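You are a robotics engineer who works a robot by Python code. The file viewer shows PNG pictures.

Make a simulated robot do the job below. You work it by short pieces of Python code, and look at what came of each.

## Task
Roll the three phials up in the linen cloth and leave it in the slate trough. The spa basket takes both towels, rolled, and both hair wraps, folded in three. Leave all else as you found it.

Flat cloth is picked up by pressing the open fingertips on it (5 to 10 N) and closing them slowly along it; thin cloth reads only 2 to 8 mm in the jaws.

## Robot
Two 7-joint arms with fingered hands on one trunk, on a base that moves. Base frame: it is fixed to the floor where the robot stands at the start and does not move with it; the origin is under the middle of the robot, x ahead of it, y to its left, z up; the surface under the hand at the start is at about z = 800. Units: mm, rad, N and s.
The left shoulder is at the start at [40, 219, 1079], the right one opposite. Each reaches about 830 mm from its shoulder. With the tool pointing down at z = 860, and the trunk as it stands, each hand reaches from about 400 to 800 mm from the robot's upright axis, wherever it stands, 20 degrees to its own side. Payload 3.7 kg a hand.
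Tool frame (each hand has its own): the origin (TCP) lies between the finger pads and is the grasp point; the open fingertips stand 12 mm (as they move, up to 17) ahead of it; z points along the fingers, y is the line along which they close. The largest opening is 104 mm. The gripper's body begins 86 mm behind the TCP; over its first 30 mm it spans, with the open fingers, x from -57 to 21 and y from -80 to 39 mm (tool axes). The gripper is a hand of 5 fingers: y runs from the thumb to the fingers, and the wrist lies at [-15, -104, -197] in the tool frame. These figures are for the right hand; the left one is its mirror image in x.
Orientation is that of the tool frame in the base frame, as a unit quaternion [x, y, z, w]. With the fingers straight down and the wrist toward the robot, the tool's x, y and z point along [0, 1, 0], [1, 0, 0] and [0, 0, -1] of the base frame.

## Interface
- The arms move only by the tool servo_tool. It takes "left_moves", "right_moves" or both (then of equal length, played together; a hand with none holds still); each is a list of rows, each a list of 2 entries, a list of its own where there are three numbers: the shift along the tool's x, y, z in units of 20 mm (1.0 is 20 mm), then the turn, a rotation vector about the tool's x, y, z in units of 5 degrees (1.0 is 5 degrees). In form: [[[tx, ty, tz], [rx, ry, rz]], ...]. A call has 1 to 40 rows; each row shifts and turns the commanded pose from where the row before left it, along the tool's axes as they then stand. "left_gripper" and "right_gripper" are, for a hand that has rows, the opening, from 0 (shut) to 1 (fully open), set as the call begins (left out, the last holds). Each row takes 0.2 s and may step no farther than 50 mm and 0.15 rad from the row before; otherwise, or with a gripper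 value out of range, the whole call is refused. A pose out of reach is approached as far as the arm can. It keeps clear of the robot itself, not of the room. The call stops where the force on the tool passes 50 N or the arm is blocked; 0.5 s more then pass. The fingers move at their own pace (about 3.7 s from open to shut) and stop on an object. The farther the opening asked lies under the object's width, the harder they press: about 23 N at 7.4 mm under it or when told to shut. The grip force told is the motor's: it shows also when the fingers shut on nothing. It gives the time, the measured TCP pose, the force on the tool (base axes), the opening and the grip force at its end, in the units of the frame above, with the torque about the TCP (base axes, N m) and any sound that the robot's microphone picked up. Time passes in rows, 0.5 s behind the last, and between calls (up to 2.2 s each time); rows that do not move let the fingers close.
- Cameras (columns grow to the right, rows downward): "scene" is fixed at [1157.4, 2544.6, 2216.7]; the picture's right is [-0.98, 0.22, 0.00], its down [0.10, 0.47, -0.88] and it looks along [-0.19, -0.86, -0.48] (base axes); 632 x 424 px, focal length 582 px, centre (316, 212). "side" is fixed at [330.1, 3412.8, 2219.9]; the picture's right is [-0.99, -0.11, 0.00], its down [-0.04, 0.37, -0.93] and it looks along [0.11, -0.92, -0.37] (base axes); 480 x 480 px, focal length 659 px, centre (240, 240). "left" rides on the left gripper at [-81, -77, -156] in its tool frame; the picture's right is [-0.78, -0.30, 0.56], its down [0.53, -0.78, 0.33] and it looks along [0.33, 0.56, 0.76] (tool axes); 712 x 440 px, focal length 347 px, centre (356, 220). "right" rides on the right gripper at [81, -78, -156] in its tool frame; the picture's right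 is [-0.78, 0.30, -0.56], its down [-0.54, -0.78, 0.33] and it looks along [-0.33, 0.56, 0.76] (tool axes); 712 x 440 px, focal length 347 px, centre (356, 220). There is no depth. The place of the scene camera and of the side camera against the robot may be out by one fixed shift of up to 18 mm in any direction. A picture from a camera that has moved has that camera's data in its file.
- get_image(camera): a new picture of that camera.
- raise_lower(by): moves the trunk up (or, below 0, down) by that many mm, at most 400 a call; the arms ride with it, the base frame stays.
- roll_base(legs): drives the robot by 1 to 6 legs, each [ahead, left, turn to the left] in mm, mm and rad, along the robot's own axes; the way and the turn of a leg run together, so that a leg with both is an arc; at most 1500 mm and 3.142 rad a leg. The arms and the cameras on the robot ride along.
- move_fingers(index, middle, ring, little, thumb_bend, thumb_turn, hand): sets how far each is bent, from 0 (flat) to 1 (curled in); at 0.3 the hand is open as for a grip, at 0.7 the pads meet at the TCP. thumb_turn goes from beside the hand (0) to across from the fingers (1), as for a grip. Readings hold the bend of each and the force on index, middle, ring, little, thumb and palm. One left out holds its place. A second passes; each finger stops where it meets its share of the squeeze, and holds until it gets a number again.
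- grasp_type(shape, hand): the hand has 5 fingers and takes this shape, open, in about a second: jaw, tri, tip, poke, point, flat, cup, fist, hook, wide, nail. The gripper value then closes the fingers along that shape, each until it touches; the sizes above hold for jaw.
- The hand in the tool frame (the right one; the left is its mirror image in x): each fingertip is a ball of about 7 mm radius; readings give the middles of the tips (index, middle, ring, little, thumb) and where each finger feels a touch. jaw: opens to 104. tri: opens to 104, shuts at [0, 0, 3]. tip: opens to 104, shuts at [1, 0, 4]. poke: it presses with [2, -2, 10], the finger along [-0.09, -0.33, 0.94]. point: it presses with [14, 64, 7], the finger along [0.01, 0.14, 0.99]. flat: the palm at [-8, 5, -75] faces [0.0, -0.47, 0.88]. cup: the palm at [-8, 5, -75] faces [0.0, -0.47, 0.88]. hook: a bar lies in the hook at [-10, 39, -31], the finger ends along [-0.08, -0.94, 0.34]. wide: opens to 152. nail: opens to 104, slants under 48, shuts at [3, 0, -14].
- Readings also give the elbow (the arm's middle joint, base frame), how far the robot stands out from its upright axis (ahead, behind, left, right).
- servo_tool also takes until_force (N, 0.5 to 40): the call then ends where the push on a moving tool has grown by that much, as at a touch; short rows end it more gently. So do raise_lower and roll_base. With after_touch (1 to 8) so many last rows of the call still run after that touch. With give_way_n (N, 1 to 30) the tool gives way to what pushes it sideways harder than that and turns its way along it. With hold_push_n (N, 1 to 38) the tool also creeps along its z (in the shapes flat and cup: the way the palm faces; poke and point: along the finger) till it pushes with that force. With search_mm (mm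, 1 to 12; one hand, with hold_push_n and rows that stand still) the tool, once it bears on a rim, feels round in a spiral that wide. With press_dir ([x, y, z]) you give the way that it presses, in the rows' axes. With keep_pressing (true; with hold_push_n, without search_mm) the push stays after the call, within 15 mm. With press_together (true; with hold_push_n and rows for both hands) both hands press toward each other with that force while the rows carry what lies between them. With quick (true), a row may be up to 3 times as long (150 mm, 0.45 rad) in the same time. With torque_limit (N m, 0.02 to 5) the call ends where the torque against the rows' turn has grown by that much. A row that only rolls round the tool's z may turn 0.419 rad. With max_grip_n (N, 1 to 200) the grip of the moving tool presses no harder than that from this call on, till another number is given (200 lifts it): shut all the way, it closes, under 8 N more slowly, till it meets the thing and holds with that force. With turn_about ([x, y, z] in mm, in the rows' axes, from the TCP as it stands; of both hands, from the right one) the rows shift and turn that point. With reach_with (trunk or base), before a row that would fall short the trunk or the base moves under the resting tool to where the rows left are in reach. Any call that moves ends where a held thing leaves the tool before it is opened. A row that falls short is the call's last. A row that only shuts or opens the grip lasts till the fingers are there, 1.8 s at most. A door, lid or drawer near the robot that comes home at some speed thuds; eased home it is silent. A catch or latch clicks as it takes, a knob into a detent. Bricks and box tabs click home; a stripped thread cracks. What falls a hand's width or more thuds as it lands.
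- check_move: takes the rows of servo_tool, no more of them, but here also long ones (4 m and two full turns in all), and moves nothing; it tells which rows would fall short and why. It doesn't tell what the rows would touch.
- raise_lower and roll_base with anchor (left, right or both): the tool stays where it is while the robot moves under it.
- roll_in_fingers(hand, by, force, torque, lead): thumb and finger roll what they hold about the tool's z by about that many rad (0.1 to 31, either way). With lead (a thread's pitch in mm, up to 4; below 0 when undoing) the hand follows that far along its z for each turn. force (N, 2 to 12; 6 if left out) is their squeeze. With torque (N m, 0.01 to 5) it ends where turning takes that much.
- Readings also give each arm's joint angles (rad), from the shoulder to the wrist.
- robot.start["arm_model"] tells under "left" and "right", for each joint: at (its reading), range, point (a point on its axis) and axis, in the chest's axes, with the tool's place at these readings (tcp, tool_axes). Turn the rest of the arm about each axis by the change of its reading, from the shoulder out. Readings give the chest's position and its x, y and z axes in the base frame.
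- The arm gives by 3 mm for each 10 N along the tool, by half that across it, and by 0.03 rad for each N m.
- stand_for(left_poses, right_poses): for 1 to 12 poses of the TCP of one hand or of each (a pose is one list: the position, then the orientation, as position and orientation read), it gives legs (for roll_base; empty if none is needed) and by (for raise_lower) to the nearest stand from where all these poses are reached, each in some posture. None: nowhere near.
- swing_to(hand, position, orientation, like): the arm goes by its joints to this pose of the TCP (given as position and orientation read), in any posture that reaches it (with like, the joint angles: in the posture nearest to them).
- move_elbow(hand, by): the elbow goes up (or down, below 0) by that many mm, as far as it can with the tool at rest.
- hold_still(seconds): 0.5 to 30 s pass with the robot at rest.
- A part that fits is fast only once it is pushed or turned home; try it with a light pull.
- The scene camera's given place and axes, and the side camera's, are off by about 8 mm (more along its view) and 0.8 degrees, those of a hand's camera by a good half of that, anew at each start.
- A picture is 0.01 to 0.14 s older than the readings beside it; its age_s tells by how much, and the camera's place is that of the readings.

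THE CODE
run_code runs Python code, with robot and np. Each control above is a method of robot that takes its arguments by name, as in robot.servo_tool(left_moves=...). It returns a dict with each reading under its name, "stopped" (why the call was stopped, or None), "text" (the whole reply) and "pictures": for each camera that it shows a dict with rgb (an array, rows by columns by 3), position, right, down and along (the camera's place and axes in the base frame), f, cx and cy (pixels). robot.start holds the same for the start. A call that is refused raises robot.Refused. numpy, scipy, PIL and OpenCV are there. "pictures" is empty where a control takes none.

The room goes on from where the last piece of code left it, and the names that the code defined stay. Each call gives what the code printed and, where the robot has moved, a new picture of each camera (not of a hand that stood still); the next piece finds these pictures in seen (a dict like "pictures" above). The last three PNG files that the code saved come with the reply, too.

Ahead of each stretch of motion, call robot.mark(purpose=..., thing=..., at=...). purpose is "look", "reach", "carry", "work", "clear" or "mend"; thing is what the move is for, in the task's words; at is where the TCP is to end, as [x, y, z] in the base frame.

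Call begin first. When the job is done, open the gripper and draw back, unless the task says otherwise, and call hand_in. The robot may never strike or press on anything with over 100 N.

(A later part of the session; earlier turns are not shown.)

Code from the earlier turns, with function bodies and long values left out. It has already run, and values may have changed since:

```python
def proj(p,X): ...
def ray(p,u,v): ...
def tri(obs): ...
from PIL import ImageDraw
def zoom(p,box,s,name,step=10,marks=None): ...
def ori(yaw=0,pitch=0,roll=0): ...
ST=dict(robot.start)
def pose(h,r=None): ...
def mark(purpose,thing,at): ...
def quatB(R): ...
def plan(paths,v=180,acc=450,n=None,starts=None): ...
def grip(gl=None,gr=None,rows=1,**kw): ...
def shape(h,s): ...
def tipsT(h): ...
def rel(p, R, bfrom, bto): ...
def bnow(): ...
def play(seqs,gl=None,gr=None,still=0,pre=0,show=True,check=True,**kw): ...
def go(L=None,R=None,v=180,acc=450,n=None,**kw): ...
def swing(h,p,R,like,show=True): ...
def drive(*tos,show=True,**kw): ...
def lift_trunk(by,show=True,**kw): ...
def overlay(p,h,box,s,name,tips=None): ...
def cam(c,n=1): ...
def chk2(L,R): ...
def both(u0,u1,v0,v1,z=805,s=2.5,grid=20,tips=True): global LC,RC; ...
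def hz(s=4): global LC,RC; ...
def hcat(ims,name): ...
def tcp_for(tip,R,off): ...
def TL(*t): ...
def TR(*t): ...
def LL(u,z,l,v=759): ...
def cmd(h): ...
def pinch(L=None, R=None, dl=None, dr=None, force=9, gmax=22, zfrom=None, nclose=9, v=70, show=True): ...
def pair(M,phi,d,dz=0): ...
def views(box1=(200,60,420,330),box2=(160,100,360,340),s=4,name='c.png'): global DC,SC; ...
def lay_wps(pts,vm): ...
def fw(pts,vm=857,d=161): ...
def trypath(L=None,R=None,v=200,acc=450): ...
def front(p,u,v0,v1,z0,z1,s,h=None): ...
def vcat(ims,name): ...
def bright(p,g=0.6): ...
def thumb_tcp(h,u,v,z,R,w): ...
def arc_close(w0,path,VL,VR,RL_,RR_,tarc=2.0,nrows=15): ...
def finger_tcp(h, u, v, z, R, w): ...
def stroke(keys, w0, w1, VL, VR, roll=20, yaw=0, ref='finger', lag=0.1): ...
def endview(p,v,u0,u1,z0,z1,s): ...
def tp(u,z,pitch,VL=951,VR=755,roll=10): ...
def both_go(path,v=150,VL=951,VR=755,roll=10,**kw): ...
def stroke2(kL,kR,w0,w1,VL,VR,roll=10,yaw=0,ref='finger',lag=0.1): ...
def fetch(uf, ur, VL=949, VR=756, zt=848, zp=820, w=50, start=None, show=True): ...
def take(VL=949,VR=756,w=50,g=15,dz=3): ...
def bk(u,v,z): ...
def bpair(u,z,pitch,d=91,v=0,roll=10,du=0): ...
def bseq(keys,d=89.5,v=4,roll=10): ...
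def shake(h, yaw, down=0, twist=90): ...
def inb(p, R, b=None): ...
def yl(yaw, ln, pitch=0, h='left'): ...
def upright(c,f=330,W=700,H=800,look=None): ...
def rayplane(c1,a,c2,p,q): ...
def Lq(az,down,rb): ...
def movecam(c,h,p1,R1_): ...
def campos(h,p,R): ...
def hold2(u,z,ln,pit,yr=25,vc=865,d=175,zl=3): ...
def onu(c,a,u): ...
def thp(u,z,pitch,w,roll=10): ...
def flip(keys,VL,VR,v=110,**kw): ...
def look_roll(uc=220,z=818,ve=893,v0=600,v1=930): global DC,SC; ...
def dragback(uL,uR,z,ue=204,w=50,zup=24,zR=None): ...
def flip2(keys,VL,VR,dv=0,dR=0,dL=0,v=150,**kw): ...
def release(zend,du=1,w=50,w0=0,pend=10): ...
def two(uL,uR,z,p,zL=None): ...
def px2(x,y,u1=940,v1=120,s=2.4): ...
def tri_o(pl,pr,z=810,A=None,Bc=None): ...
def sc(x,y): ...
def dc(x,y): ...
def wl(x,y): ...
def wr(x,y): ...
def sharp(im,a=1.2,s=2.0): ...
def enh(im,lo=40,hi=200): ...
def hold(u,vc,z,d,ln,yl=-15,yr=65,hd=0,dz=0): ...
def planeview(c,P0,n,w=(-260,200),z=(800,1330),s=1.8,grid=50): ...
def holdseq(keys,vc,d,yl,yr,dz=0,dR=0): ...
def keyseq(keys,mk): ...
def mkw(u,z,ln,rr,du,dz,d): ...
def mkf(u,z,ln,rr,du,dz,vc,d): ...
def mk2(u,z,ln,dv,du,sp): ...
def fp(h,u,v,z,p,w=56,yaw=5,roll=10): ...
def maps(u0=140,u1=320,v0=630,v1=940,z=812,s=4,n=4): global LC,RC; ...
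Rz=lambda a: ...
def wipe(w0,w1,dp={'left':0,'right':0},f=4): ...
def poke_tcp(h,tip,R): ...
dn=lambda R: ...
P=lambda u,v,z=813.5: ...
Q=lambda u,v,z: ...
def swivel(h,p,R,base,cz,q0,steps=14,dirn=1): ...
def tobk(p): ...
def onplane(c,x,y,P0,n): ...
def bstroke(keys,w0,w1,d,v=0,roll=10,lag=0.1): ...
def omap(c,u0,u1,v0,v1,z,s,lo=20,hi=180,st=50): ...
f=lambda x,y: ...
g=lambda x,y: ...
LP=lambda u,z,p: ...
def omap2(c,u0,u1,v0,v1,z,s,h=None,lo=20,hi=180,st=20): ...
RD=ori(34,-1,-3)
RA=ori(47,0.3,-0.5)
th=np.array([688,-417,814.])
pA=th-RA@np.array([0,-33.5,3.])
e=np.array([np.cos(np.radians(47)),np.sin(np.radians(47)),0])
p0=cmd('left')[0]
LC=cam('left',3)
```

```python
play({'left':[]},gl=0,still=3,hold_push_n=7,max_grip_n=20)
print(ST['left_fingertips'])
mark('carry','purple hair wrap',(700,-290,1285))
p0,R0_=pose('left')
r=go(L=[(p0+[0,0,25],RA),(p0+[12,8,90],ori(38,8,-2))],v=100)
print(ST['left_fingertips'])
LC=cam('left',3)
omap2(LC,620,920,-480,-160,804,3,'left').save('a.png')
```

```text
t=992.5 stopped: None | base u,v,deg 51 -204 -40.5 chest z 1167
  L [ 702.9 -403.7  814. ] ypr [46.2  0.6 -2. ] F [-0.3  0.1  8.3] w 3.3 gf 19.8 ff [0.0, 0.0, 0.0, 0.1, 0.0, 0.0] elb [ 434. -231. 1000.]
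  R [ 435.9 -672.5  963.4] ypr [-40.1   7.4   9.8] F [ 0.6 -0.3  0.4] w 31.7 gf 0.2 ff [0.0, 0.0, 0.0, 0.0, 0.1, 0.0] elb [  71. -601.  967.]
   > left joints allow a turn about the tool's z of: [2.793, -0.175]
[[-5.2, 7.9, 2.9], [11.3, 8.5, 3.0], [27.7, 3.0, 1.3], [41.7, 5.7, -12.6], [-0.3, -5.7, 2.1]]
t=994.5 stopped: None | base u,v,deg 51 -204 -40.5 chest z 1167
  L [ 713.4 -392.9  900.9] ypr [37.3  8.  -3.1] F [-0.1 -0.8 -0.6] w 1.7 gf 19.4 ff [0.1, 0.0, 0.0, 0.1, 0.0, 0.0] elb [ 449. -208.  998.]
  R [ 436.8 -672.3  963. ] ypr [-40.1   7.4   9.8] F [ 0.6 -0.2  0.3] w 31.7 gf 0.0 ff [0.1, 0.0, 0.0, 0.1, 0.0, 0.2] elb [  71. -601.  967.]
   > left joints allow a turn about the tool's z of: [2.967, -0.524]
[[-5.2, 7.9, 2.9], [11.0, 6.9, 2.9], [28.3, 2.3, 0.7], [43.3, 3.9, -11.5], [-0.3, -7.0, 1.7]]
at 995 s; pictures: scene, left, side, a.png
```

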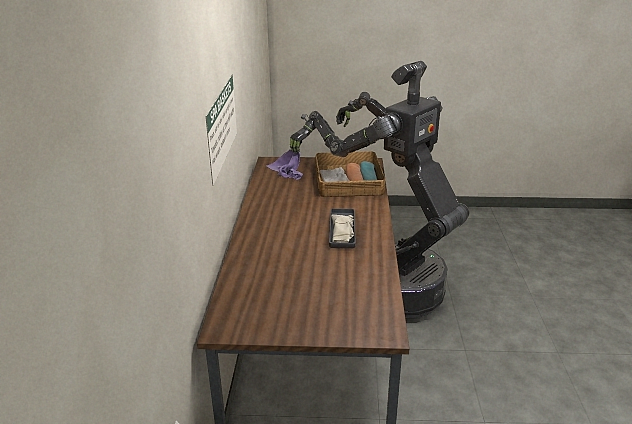

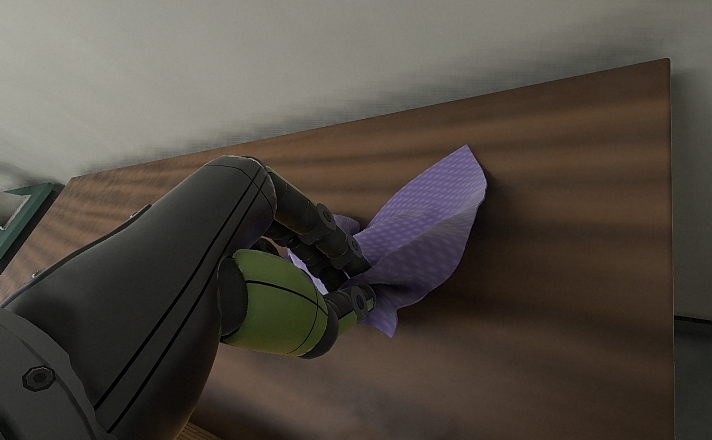

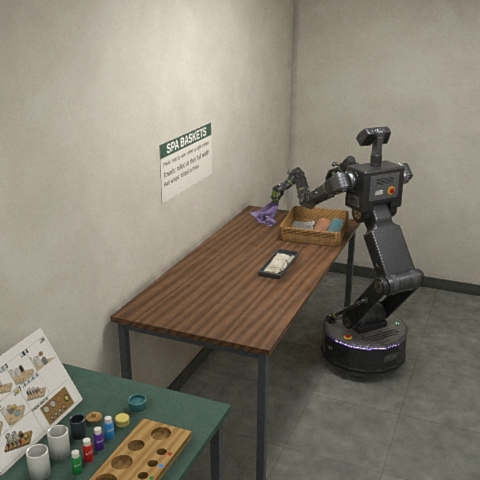

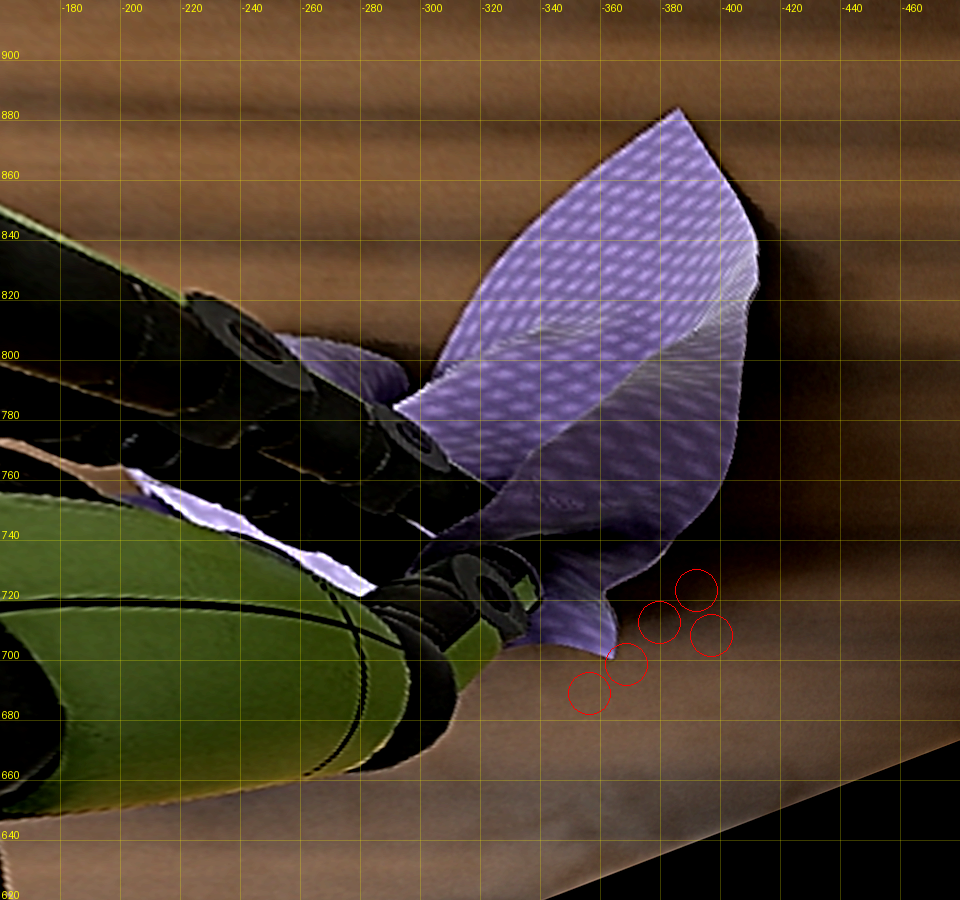

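```python
Lw=[((722,-365,1010),ori(22,20,-2)),((720,-345,1135),ori(0,36,0)),((690,-380,1245),ori(-24,48,0)),((650,-428,1298),ori(-38,52,0))]
print(trypath(L=Lw,v=170))
r=go(L=Lw,v=170,acc=300)
views((200,20,420,210),(200,100,380,255),4)
```

```text
N=16 every row is in reach
t=998.4 stopped: None | base u,v,deg 51 -204 -40.5 chest z 1167
  L [ 644.4 -421.4 1298.3] ypr [-38.6  53.1  -0.2] F [-0.1 -0.8 -0.6] w 0.7 gf 19.9 ff [0.0, 0.0, 0.0, 0.0, 0.1, 0.0] elb [ 526. -117. 1089.]
  R [ 437.1 -671.9  963.1] ypr [-39.9   7.4   9.8] F [0.6 0.1 0.3] w 31.7 gf 0.1 ff [0.0, 0.0, 0.0, 0.0, 0.0, 0.0] elb [  71. -601.  967.]
   > left joints allow a turn about the tool's z of: [3.665, -1.92]
at 1002 s; pictures: scene, left, side, c.png
```

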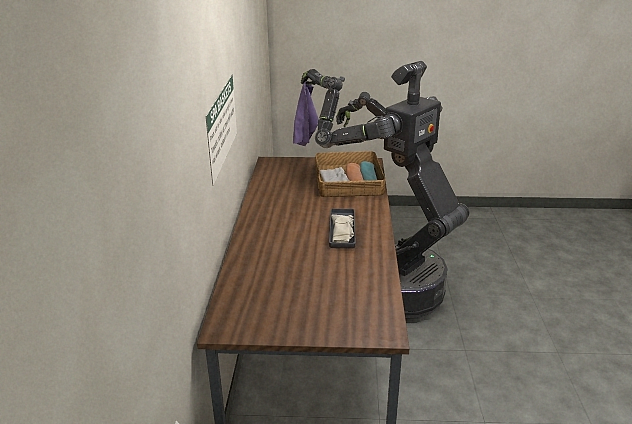

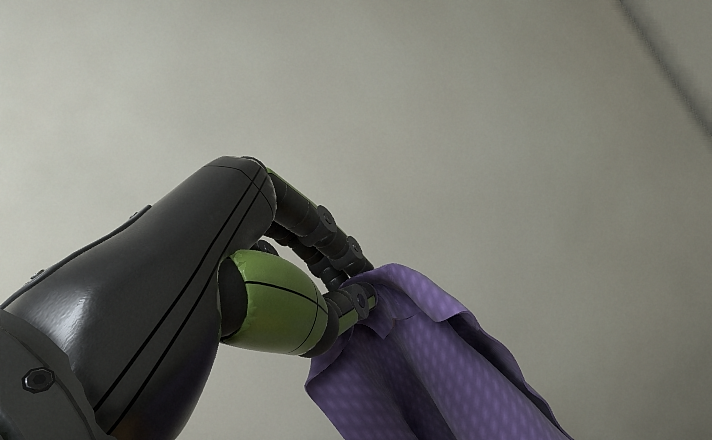

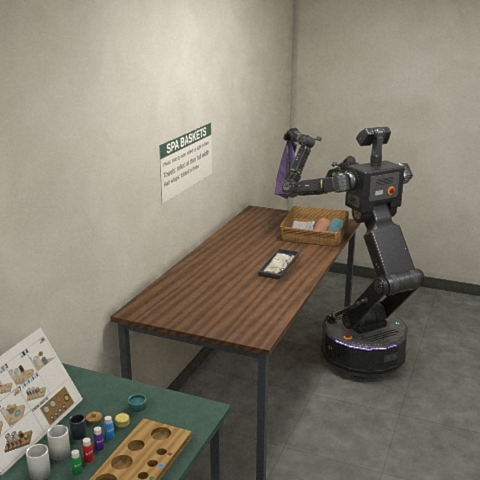

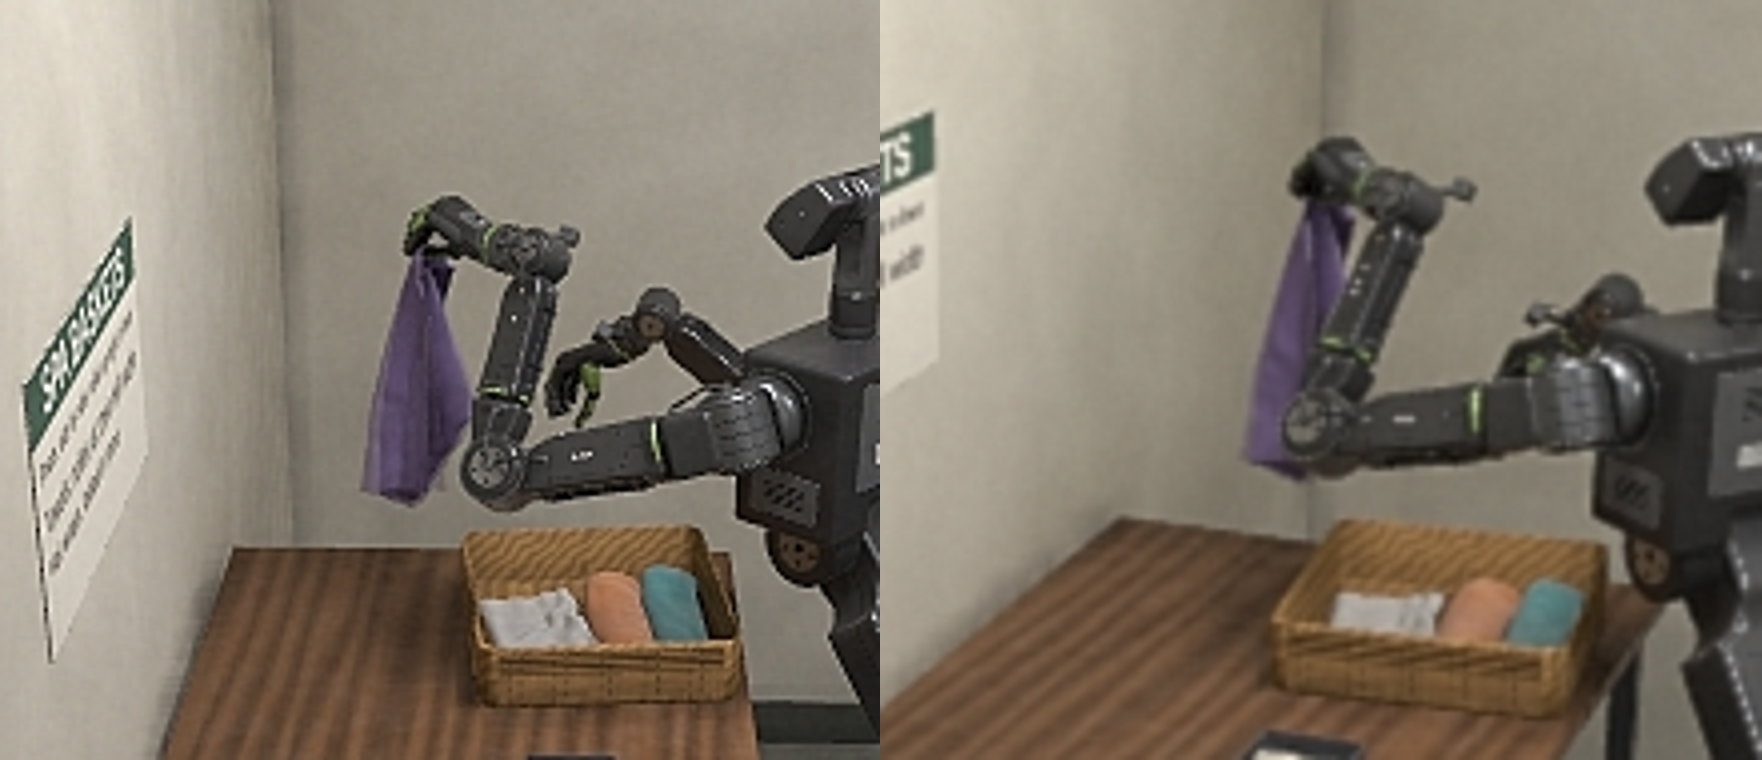

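```python
mark('carry','purple hair wrap',(392,1010,1298))
r=drive((-110,20,-18),(-200,790,0))
RC=cam('right',2);LC=cam('left',2)
views((290,100,500,340),(220,130,380,330),4)
```

```text
t=1009.5 stopped: None | base u,v,deg -210 792 0.3 chest z 1167
  L [ 384.9 1016.4 1297.9] ypr [ 2.5 53.  -0.1] F [ 0.6 -0.9 -0.7] w 0.7 gf 19.8 ff [0.1, 0.1, 0.1, 0.0, 0.0, 0.0] elb [  95. 1169. 1089.]
  R [393.3 691.2 962.8] ypr [1.1 7.4 9.8] F [ 0.5  0.1 -0.1] w 31.7 gf 0.1 ff [0.0, 0.0, 0.0, 0.0, 0.0, 0.0] elb [ 70. 505. 966.]
at 1016 s; pictures: scene, right, left, side, c.png
```

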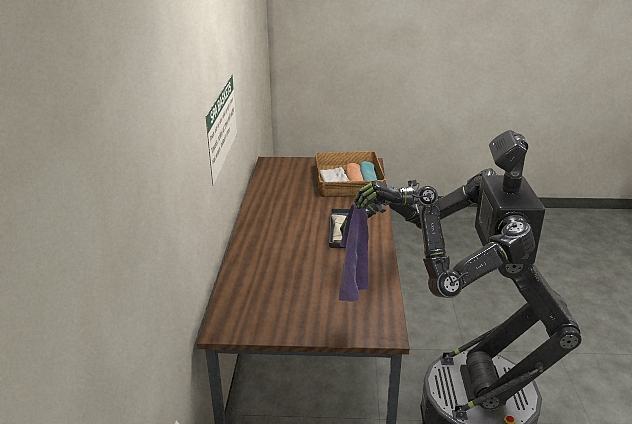

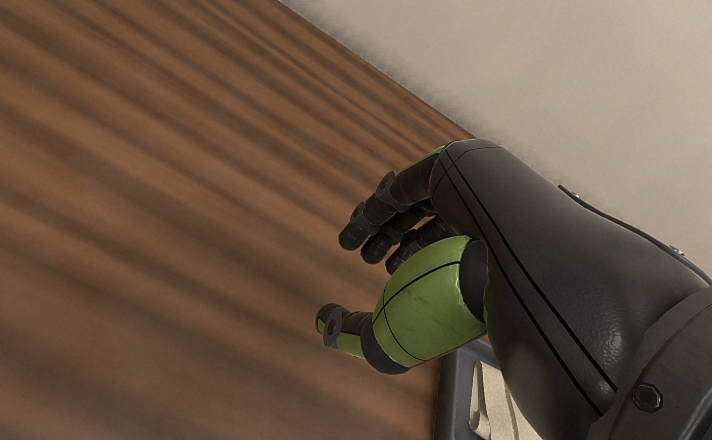

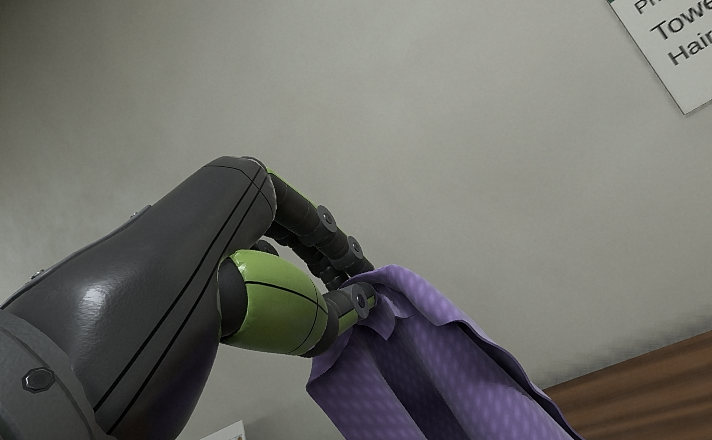

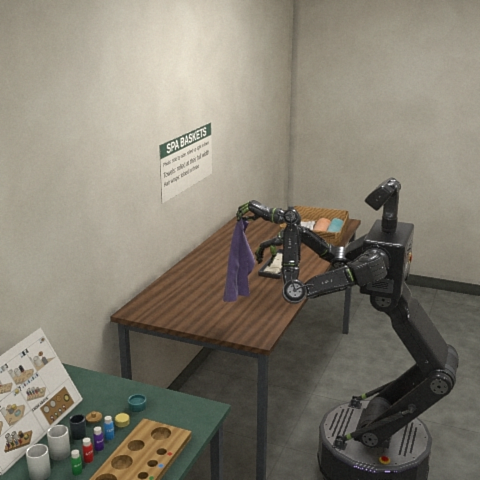

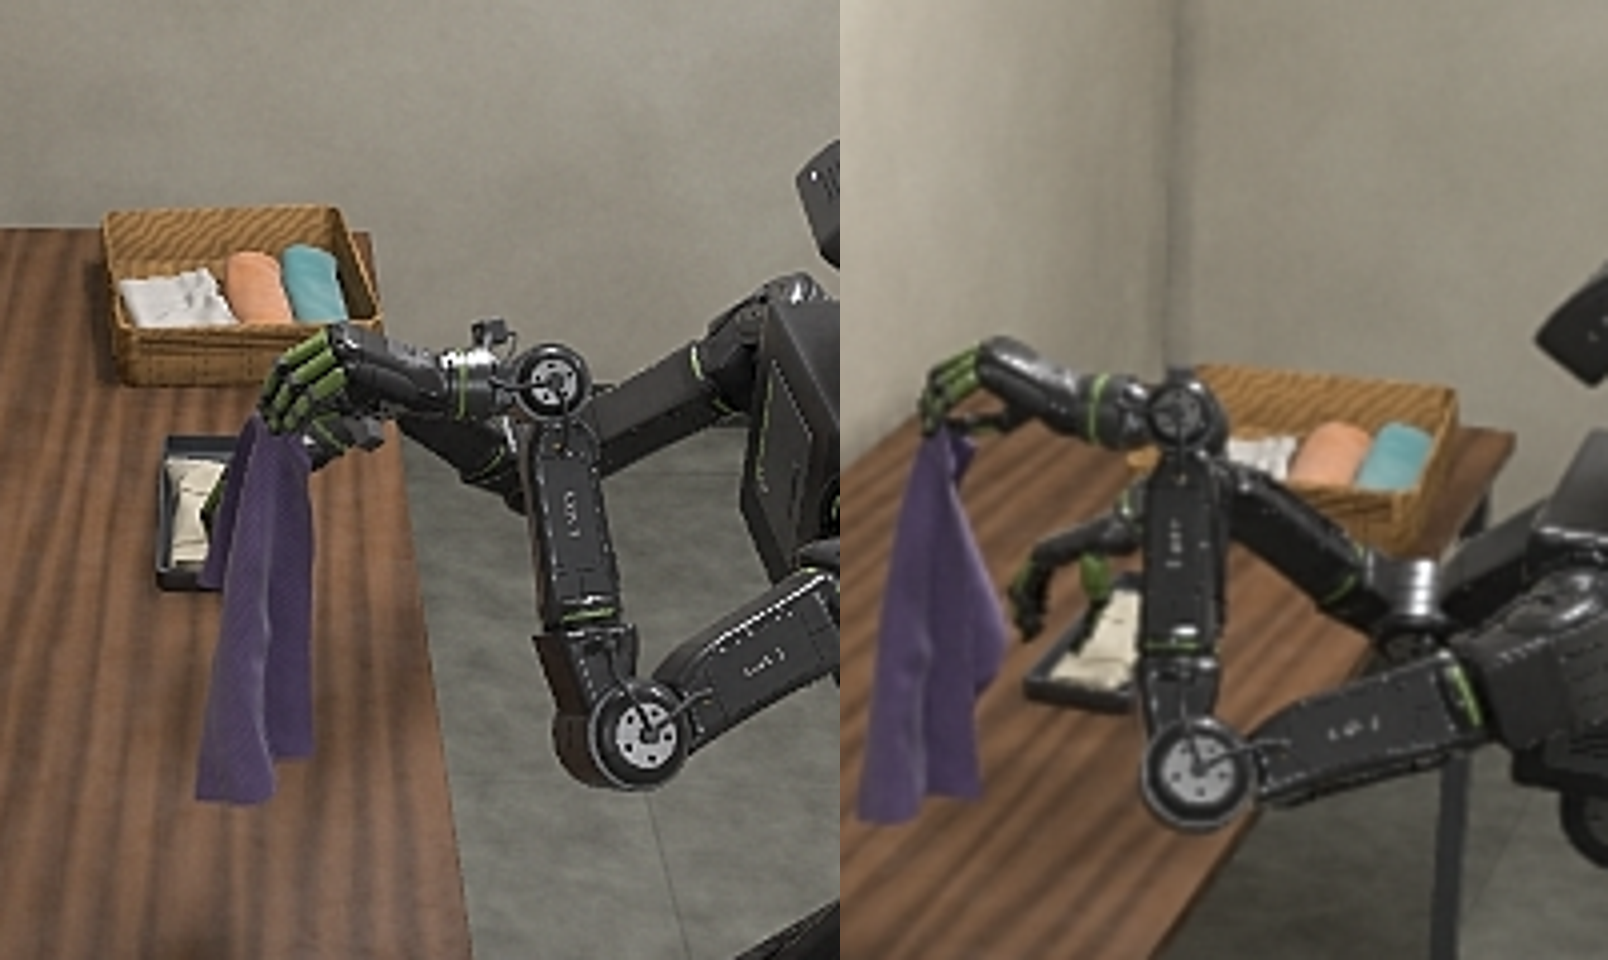

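```python
SC=cam('scene',5);DC=cam('side',5)
hcat([enh(zoom(SC,(325,195,385,310),9,None,step=10),10,170),enh(zoom(DC,(212,205,272,310),9*115/105,None,step=10),10,170)],'c.png')
print(tri([(SC,340,247.5),(DC,254.4,264.4)]))
print(proj(SC,pose('left')[0]),proj(DC,pose('left')[0]))
```

```text
(array([436.6, 676.3, 929.2]), [np.float64(17.969707308947104), np.float64(17.96970730894685)])
[358.7 203.9] [235.9 219. ]
at 1016 s; pictures: c.png
```

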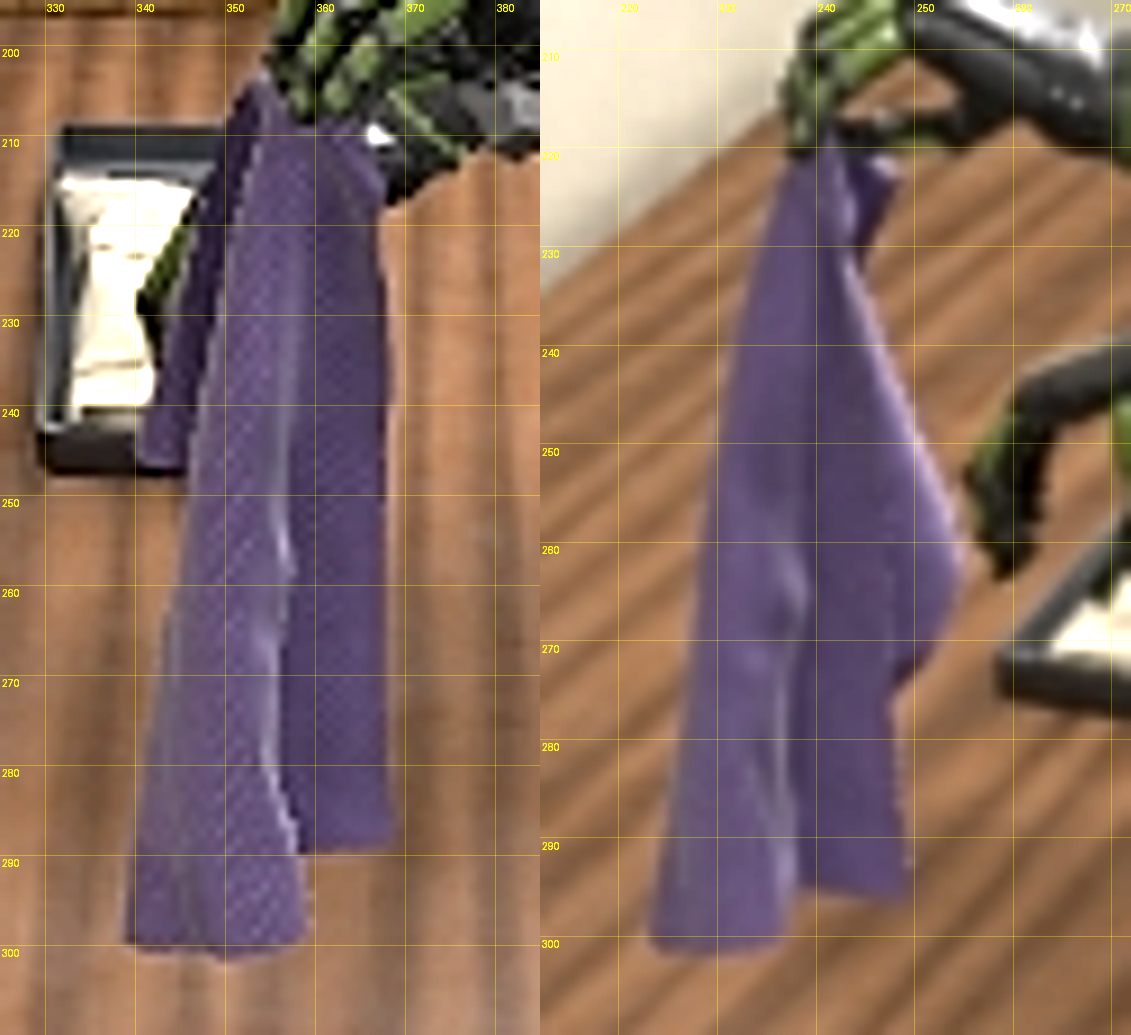

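```python
mark('reach','purple hair wrap',(400,810,1075))
Lw=[((395,950,1285),ori(0,50,-5)),((405,900,1262),ori(0,46,-10))]
Rw=[((385,680,1020),ori(-5,5,45)),((375,715,1075),ori(-10,0,80))]
print(trypath(L=Lw,R=Rw))
r=go(L=Lw,R=Rw,v=190,acc=280,gr=46/104,still=3)
print(ST['right_joint angles'],ST['left_joint angles'])
RC=cam('right',4);LC=cam('left',2); QR1=RC
enh(sharp(zoom(RC,(0,0,480,440),2.3,None,step=0),0.7),5,170).save('a.png')
views((290,130,430,340),(200,160,320,330),4.5)
```

```text
N=12 every row is in reach
t=1019.0 stopped: None | base u,v,deg -210 792 0.3 chest z 1167
  L [ 404.1  899.8 1262.7] ypr [-0.7 47.1 -9.9] F [ 0.5 -0.8 -0.8] w 0.7 gf 19.7 ff [0.0, 0.0, 0.0, 0.0, 0.0, 0.1] elb [ 121. 1104. 1077.]
  R [ 375.9  715.7 1074.9] ypr [-9.1 -0.8 79.5] F [0.7 0.5 0.3] w 45.2 gf 0.1 ff [0.0, 0.1, 0.1, 0.1, 0.1, 0.0] elb [ 14. 506. 914.]
   > left joints allow a turn about the tool's z of: [3.491, -1.571]
   > right joints allow a turn about the tool's z of: [2.793, -2.443]
[0.55, 0.225, -0.073, 1.794, 1.0, -1.047, 0.979] [1.211, 0.316, -0.506, 1.873, 0.272, -1.401, 0.649]
at 1020 s; pictures: scene, right, left, side, a.png, c.png
```

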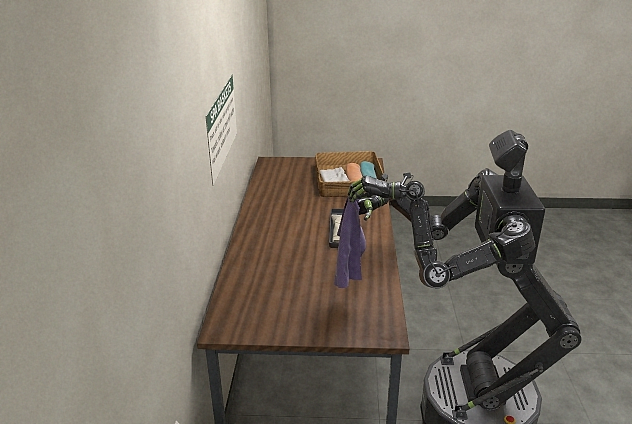

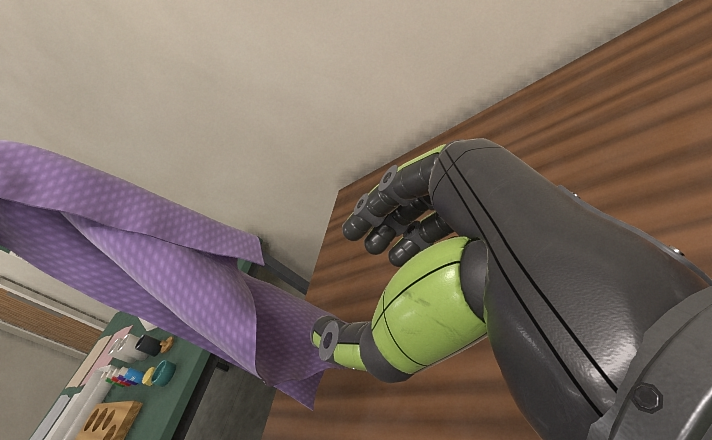

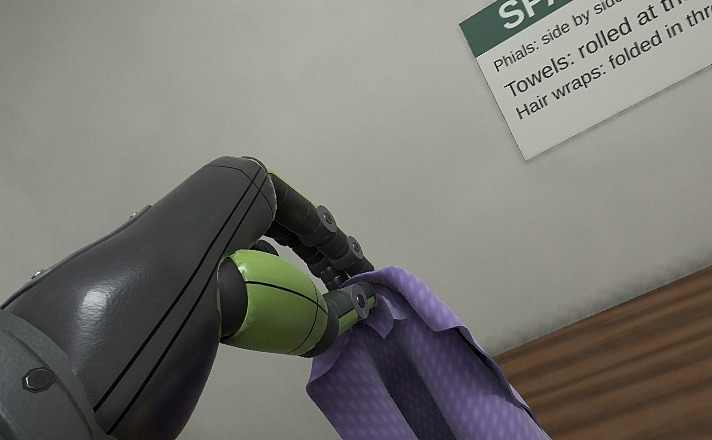

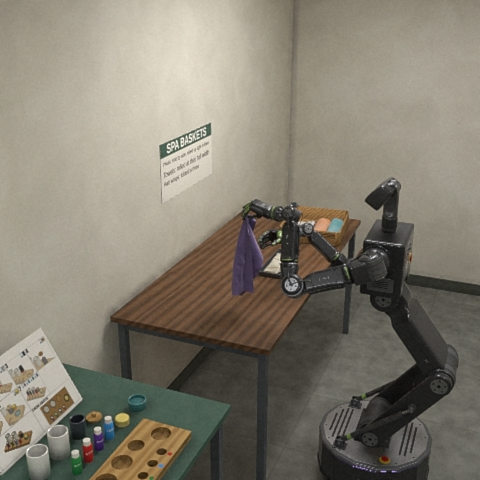

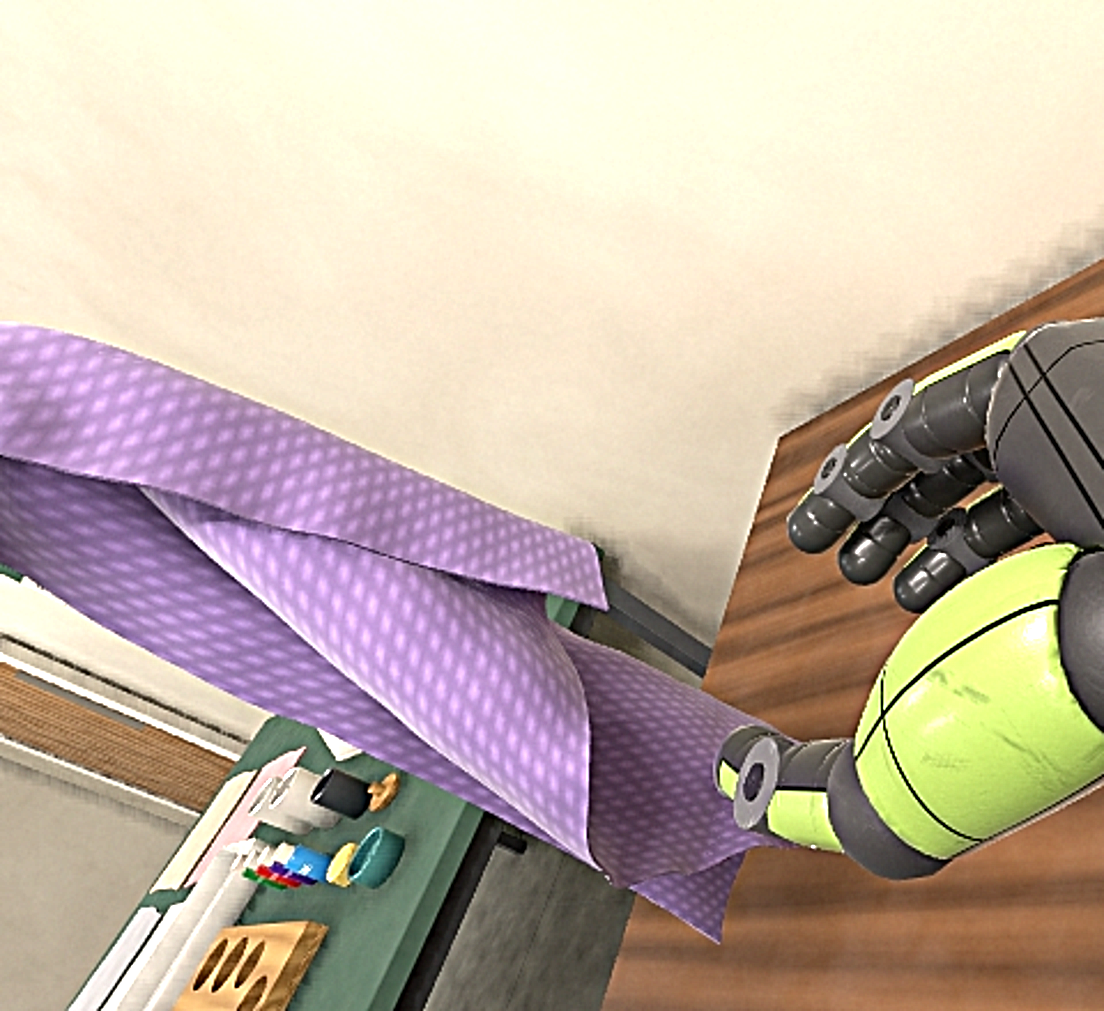

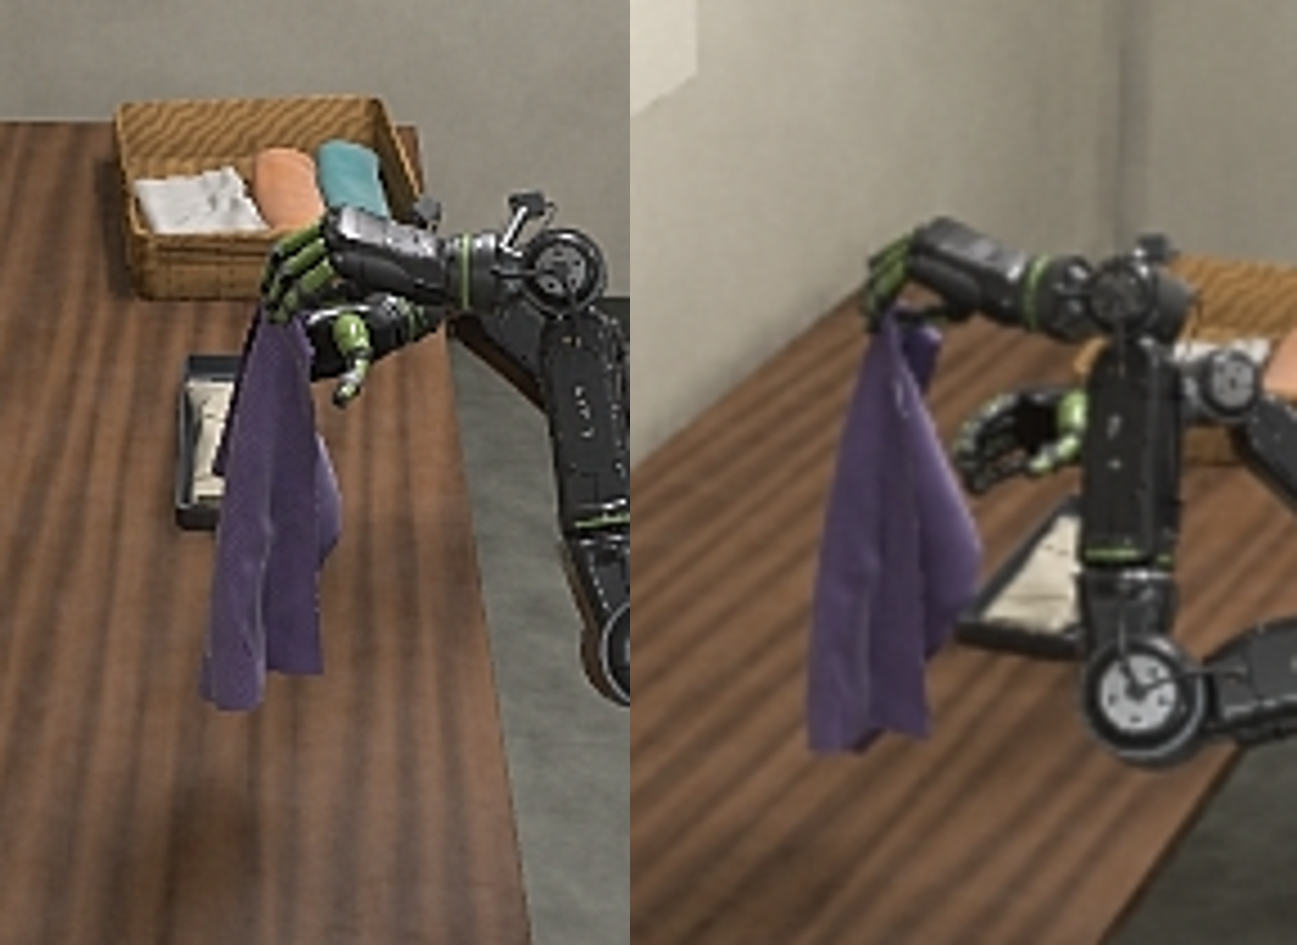

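```python
G=pose('left')[0]
for nm,px in(('B',(264,265)),('fold',(260,237)),('hem mid',(130,230)),('hem top',(0,199)),('big',(258,372)),('valley',(238,258))):
    d=ray(RC,*px); o=RC['position']
    print(nm,[((o+t*d).round(),round(np.linalg.norm(o+t*d-G))) for t in(240,270,300,330,360)])
print(tri([(RC,260,237),(SC,290+215/4.5,130+475/4.5)]))
print(RC['position'].round())
```

```text
B [(array([ 393.,  783., 1093.]), 207), (array([ 407.,  806., 1082.]), 204), (array([ 422.,  830., 1071.]), 205), (array([ 436.,  854., 1060.]), 210), (array([ 451.,  878., 1049.]), 220)]
fold [(array([ 406.,  779., 1105.]), 199), (array([ 423.,  802., 1095.]), 195), (array([ 439.,  826., 1086.]), 195), (array([ 455.,  849., 1077.]), 200), (array([ 472.,  872., 1067.]), 209)]
hem mid [(array([ 380.,  808., 1167.]), 135), (array([ 393.,  835., 1166.]), 117), (array([ 405.,  862., 1164.]), 106), (array([ 418.,  889., 1162.]), 102), (array([ 431.,  916., 1161.]), 107)]
hem top [(array([ 363.,  812., 1220.]), 106), (array([ 373.,  840., 1225.]), 77), (array([ 384.,  867., 1230.]), 50), (array([ 395.,  895., 1235.]), 30), (array([ 406.,  923., 1240.]), 32)]
big [(array([ 335.,  794., 1064.]), 236), (array([ 342.,  819., 1050.]), 236), (array([ 349.,  844., 1035.]), 241), (array([ 357.,  869., 1021.]), 249), (array([ 364.,  894., 1006.]), 260)]
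valley [(array([ 391.,  790., 1108.]), 190), (array([ 405.,  815., 1099.]), 184), (array([ 420.,  839., 1090.]), 183), (array([ 434.,  864., 1081.]), 187), (array([ 448.,  889., 1072.]), 196)]
(array([ 455. ,  851.7, 1074.5]), [np.float64(2.3123753977464903), np.float64(2.312375397746576)])
[ 276.  592. 1180.]
at 1020 s; pictures: none, as the robot has not moved
```

```python
SC=cam('scene',6);DC=cam('side',6)
hcat([enh(zoom(SC,(325,190,385,300),9,None,step=10),10,170),enh(zoom(DC,(220,205,280,305),9*110/100,None,step=10),10,170)],'c.png')
U1=upright(RC,f=620,W=800,H=1000,look=(400,870,1060))
enh(sharp(zoom(U1,(0,0,800,1000),1,None,step=50),0.7),5,170).save('a.png')
print('bulge',tri([(RC,258,372),(SC,365.5,245.5),(DC,263,260.7)]),tri([(RC,258,372),(SC,365.5,245.5)]))
for h in('left','right'): print(h,[ (proj(SC,t).round(1),proj(DC,t).round(1)) for t in tipsT(h)[[0,4]]])
```

```text
bulge (array([ 340.9,  835.2, 1036.3]), [np.float64(6.946871532642197), np.float64(13.905669603531129), np.float64(14.756838668001363)]) (array([ 348.5,  850.6, 1031.1]), [np.float64(2.5842291308682657), np.float64(2.584229130868303)])
left [(array([350. , 195.6]), array([240.6, 216.2])), (array([352.9, 198.4]), array([242.5, 218.7]))]
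right [(array([349.6, 216.9]), array([255.7, 242.2])), (array([365. , 219.1]), array([267.7, 245.6]))]
at 1020 s; pictures: c.png, a.png
```

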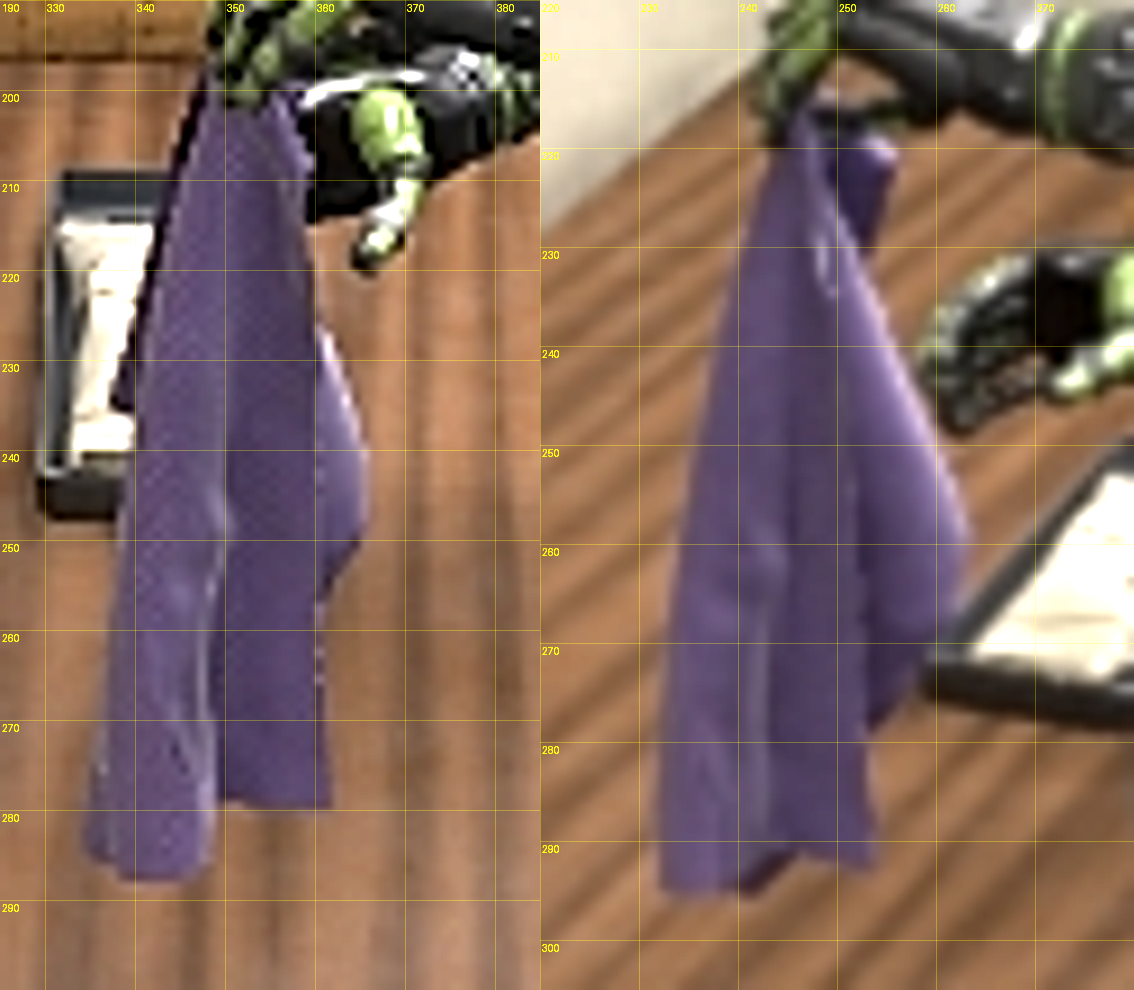

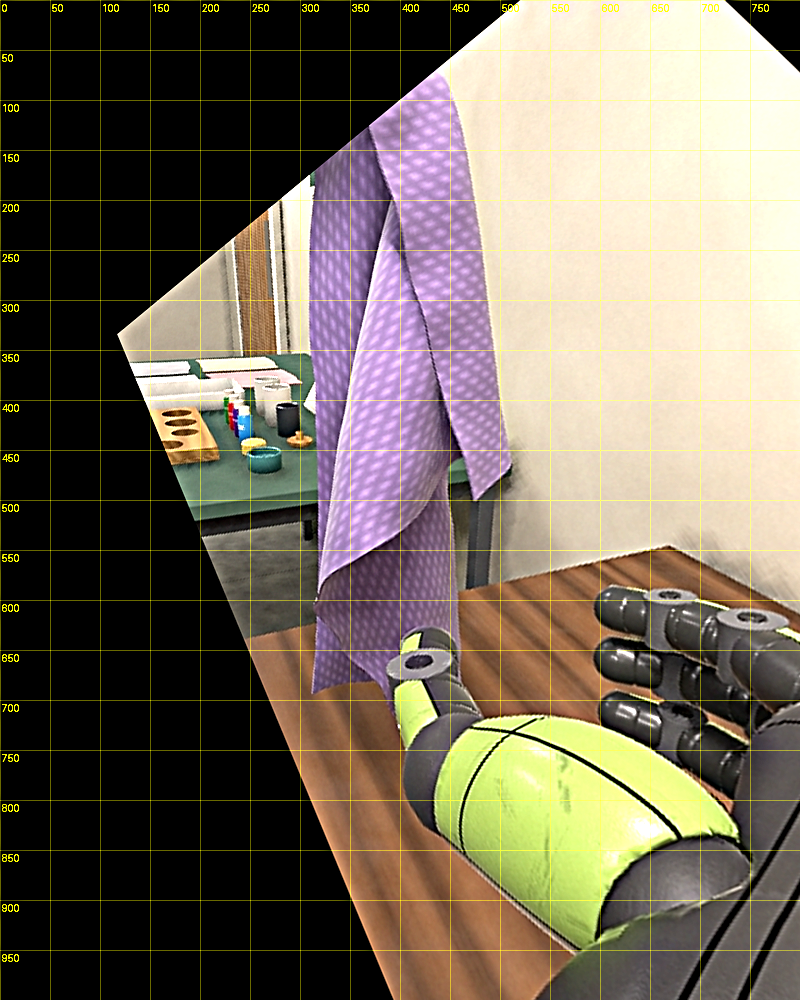

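```python
print('D',tri([(RC,313,410),(SC,361.5,279.5)]))
mark('reach','purple hair wrap',(385,840,995))
Lw=[((412,875,1290),ori(6,48,-10)),((425,845,1312),ori(14,50,-10))]
RDq=ori(-66,0,80)
Rw=[((335,725,1040),ori(-38,0,80)),((295,790,1000),RDq)]
print(trypath(L=Lw,R=Rw))
r=go(L=Lw,R=Rw,v=150,acc=220,still=4)
print(ST['right_joint angles'],ST['left_joint angles'])
RC=cam('right',4); QR2=RC
enh(sharp(zoom(RC,(0,0,480,440),2.3,None,step=20),0.7),5,170).save('a.png')
SC=cam('scene',6);DC=cam('side',6)
hcat([enh(zoom(SC,(320,170,390,290),8,None,step=10),10,170),enh(zoom(DC,(220,190,290,300),8*120/110,None,step=10),10,170)],'c.png')
```

```text
D (array([358.3, 914.3, 916. ]), [np.float64(0.3213926007837238), np.float64(0.32139260078364745)])
N=10 every row is in reach
t=1023.2 stopped: None | base u,v,deg -210 792 0.3 chest z 1167
  L [ 423.6  845.2 1312.7] ypr [ 14.1  51.3 -10.9] F [ 0.5 -0.7 -0.7] w 0.7 gf 20.3 ff [0.1, 0.0, 0.1, 0.0, 0.0, 0.0] elb [ 146. 1049. 1150.]
  R [ 293.   788.8 1000.4] ypr [-65.1  -0.1  79.3] F [0.6 0.5 0.3] w 45.2 gf 0.1 ff [0.0, 0.1, 0.0, 0.1, 0.1, 0.0] elb [-94. 619. 861.]
   > left joints allow a turn about the tool's z of: [2.618, -1.396]
   > right joints allow a turn about the tool's z of: [0.0, -5.236]
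[0.187, -0.098, -0.787, 2.026, -1.049, -1.278, 2.271] [1.471, 0.154, -0.791, 1.635, -0.009, -1.532, 0.92]
at 1023 s; pictures: scene, right, left, side, a.png, c.png
```

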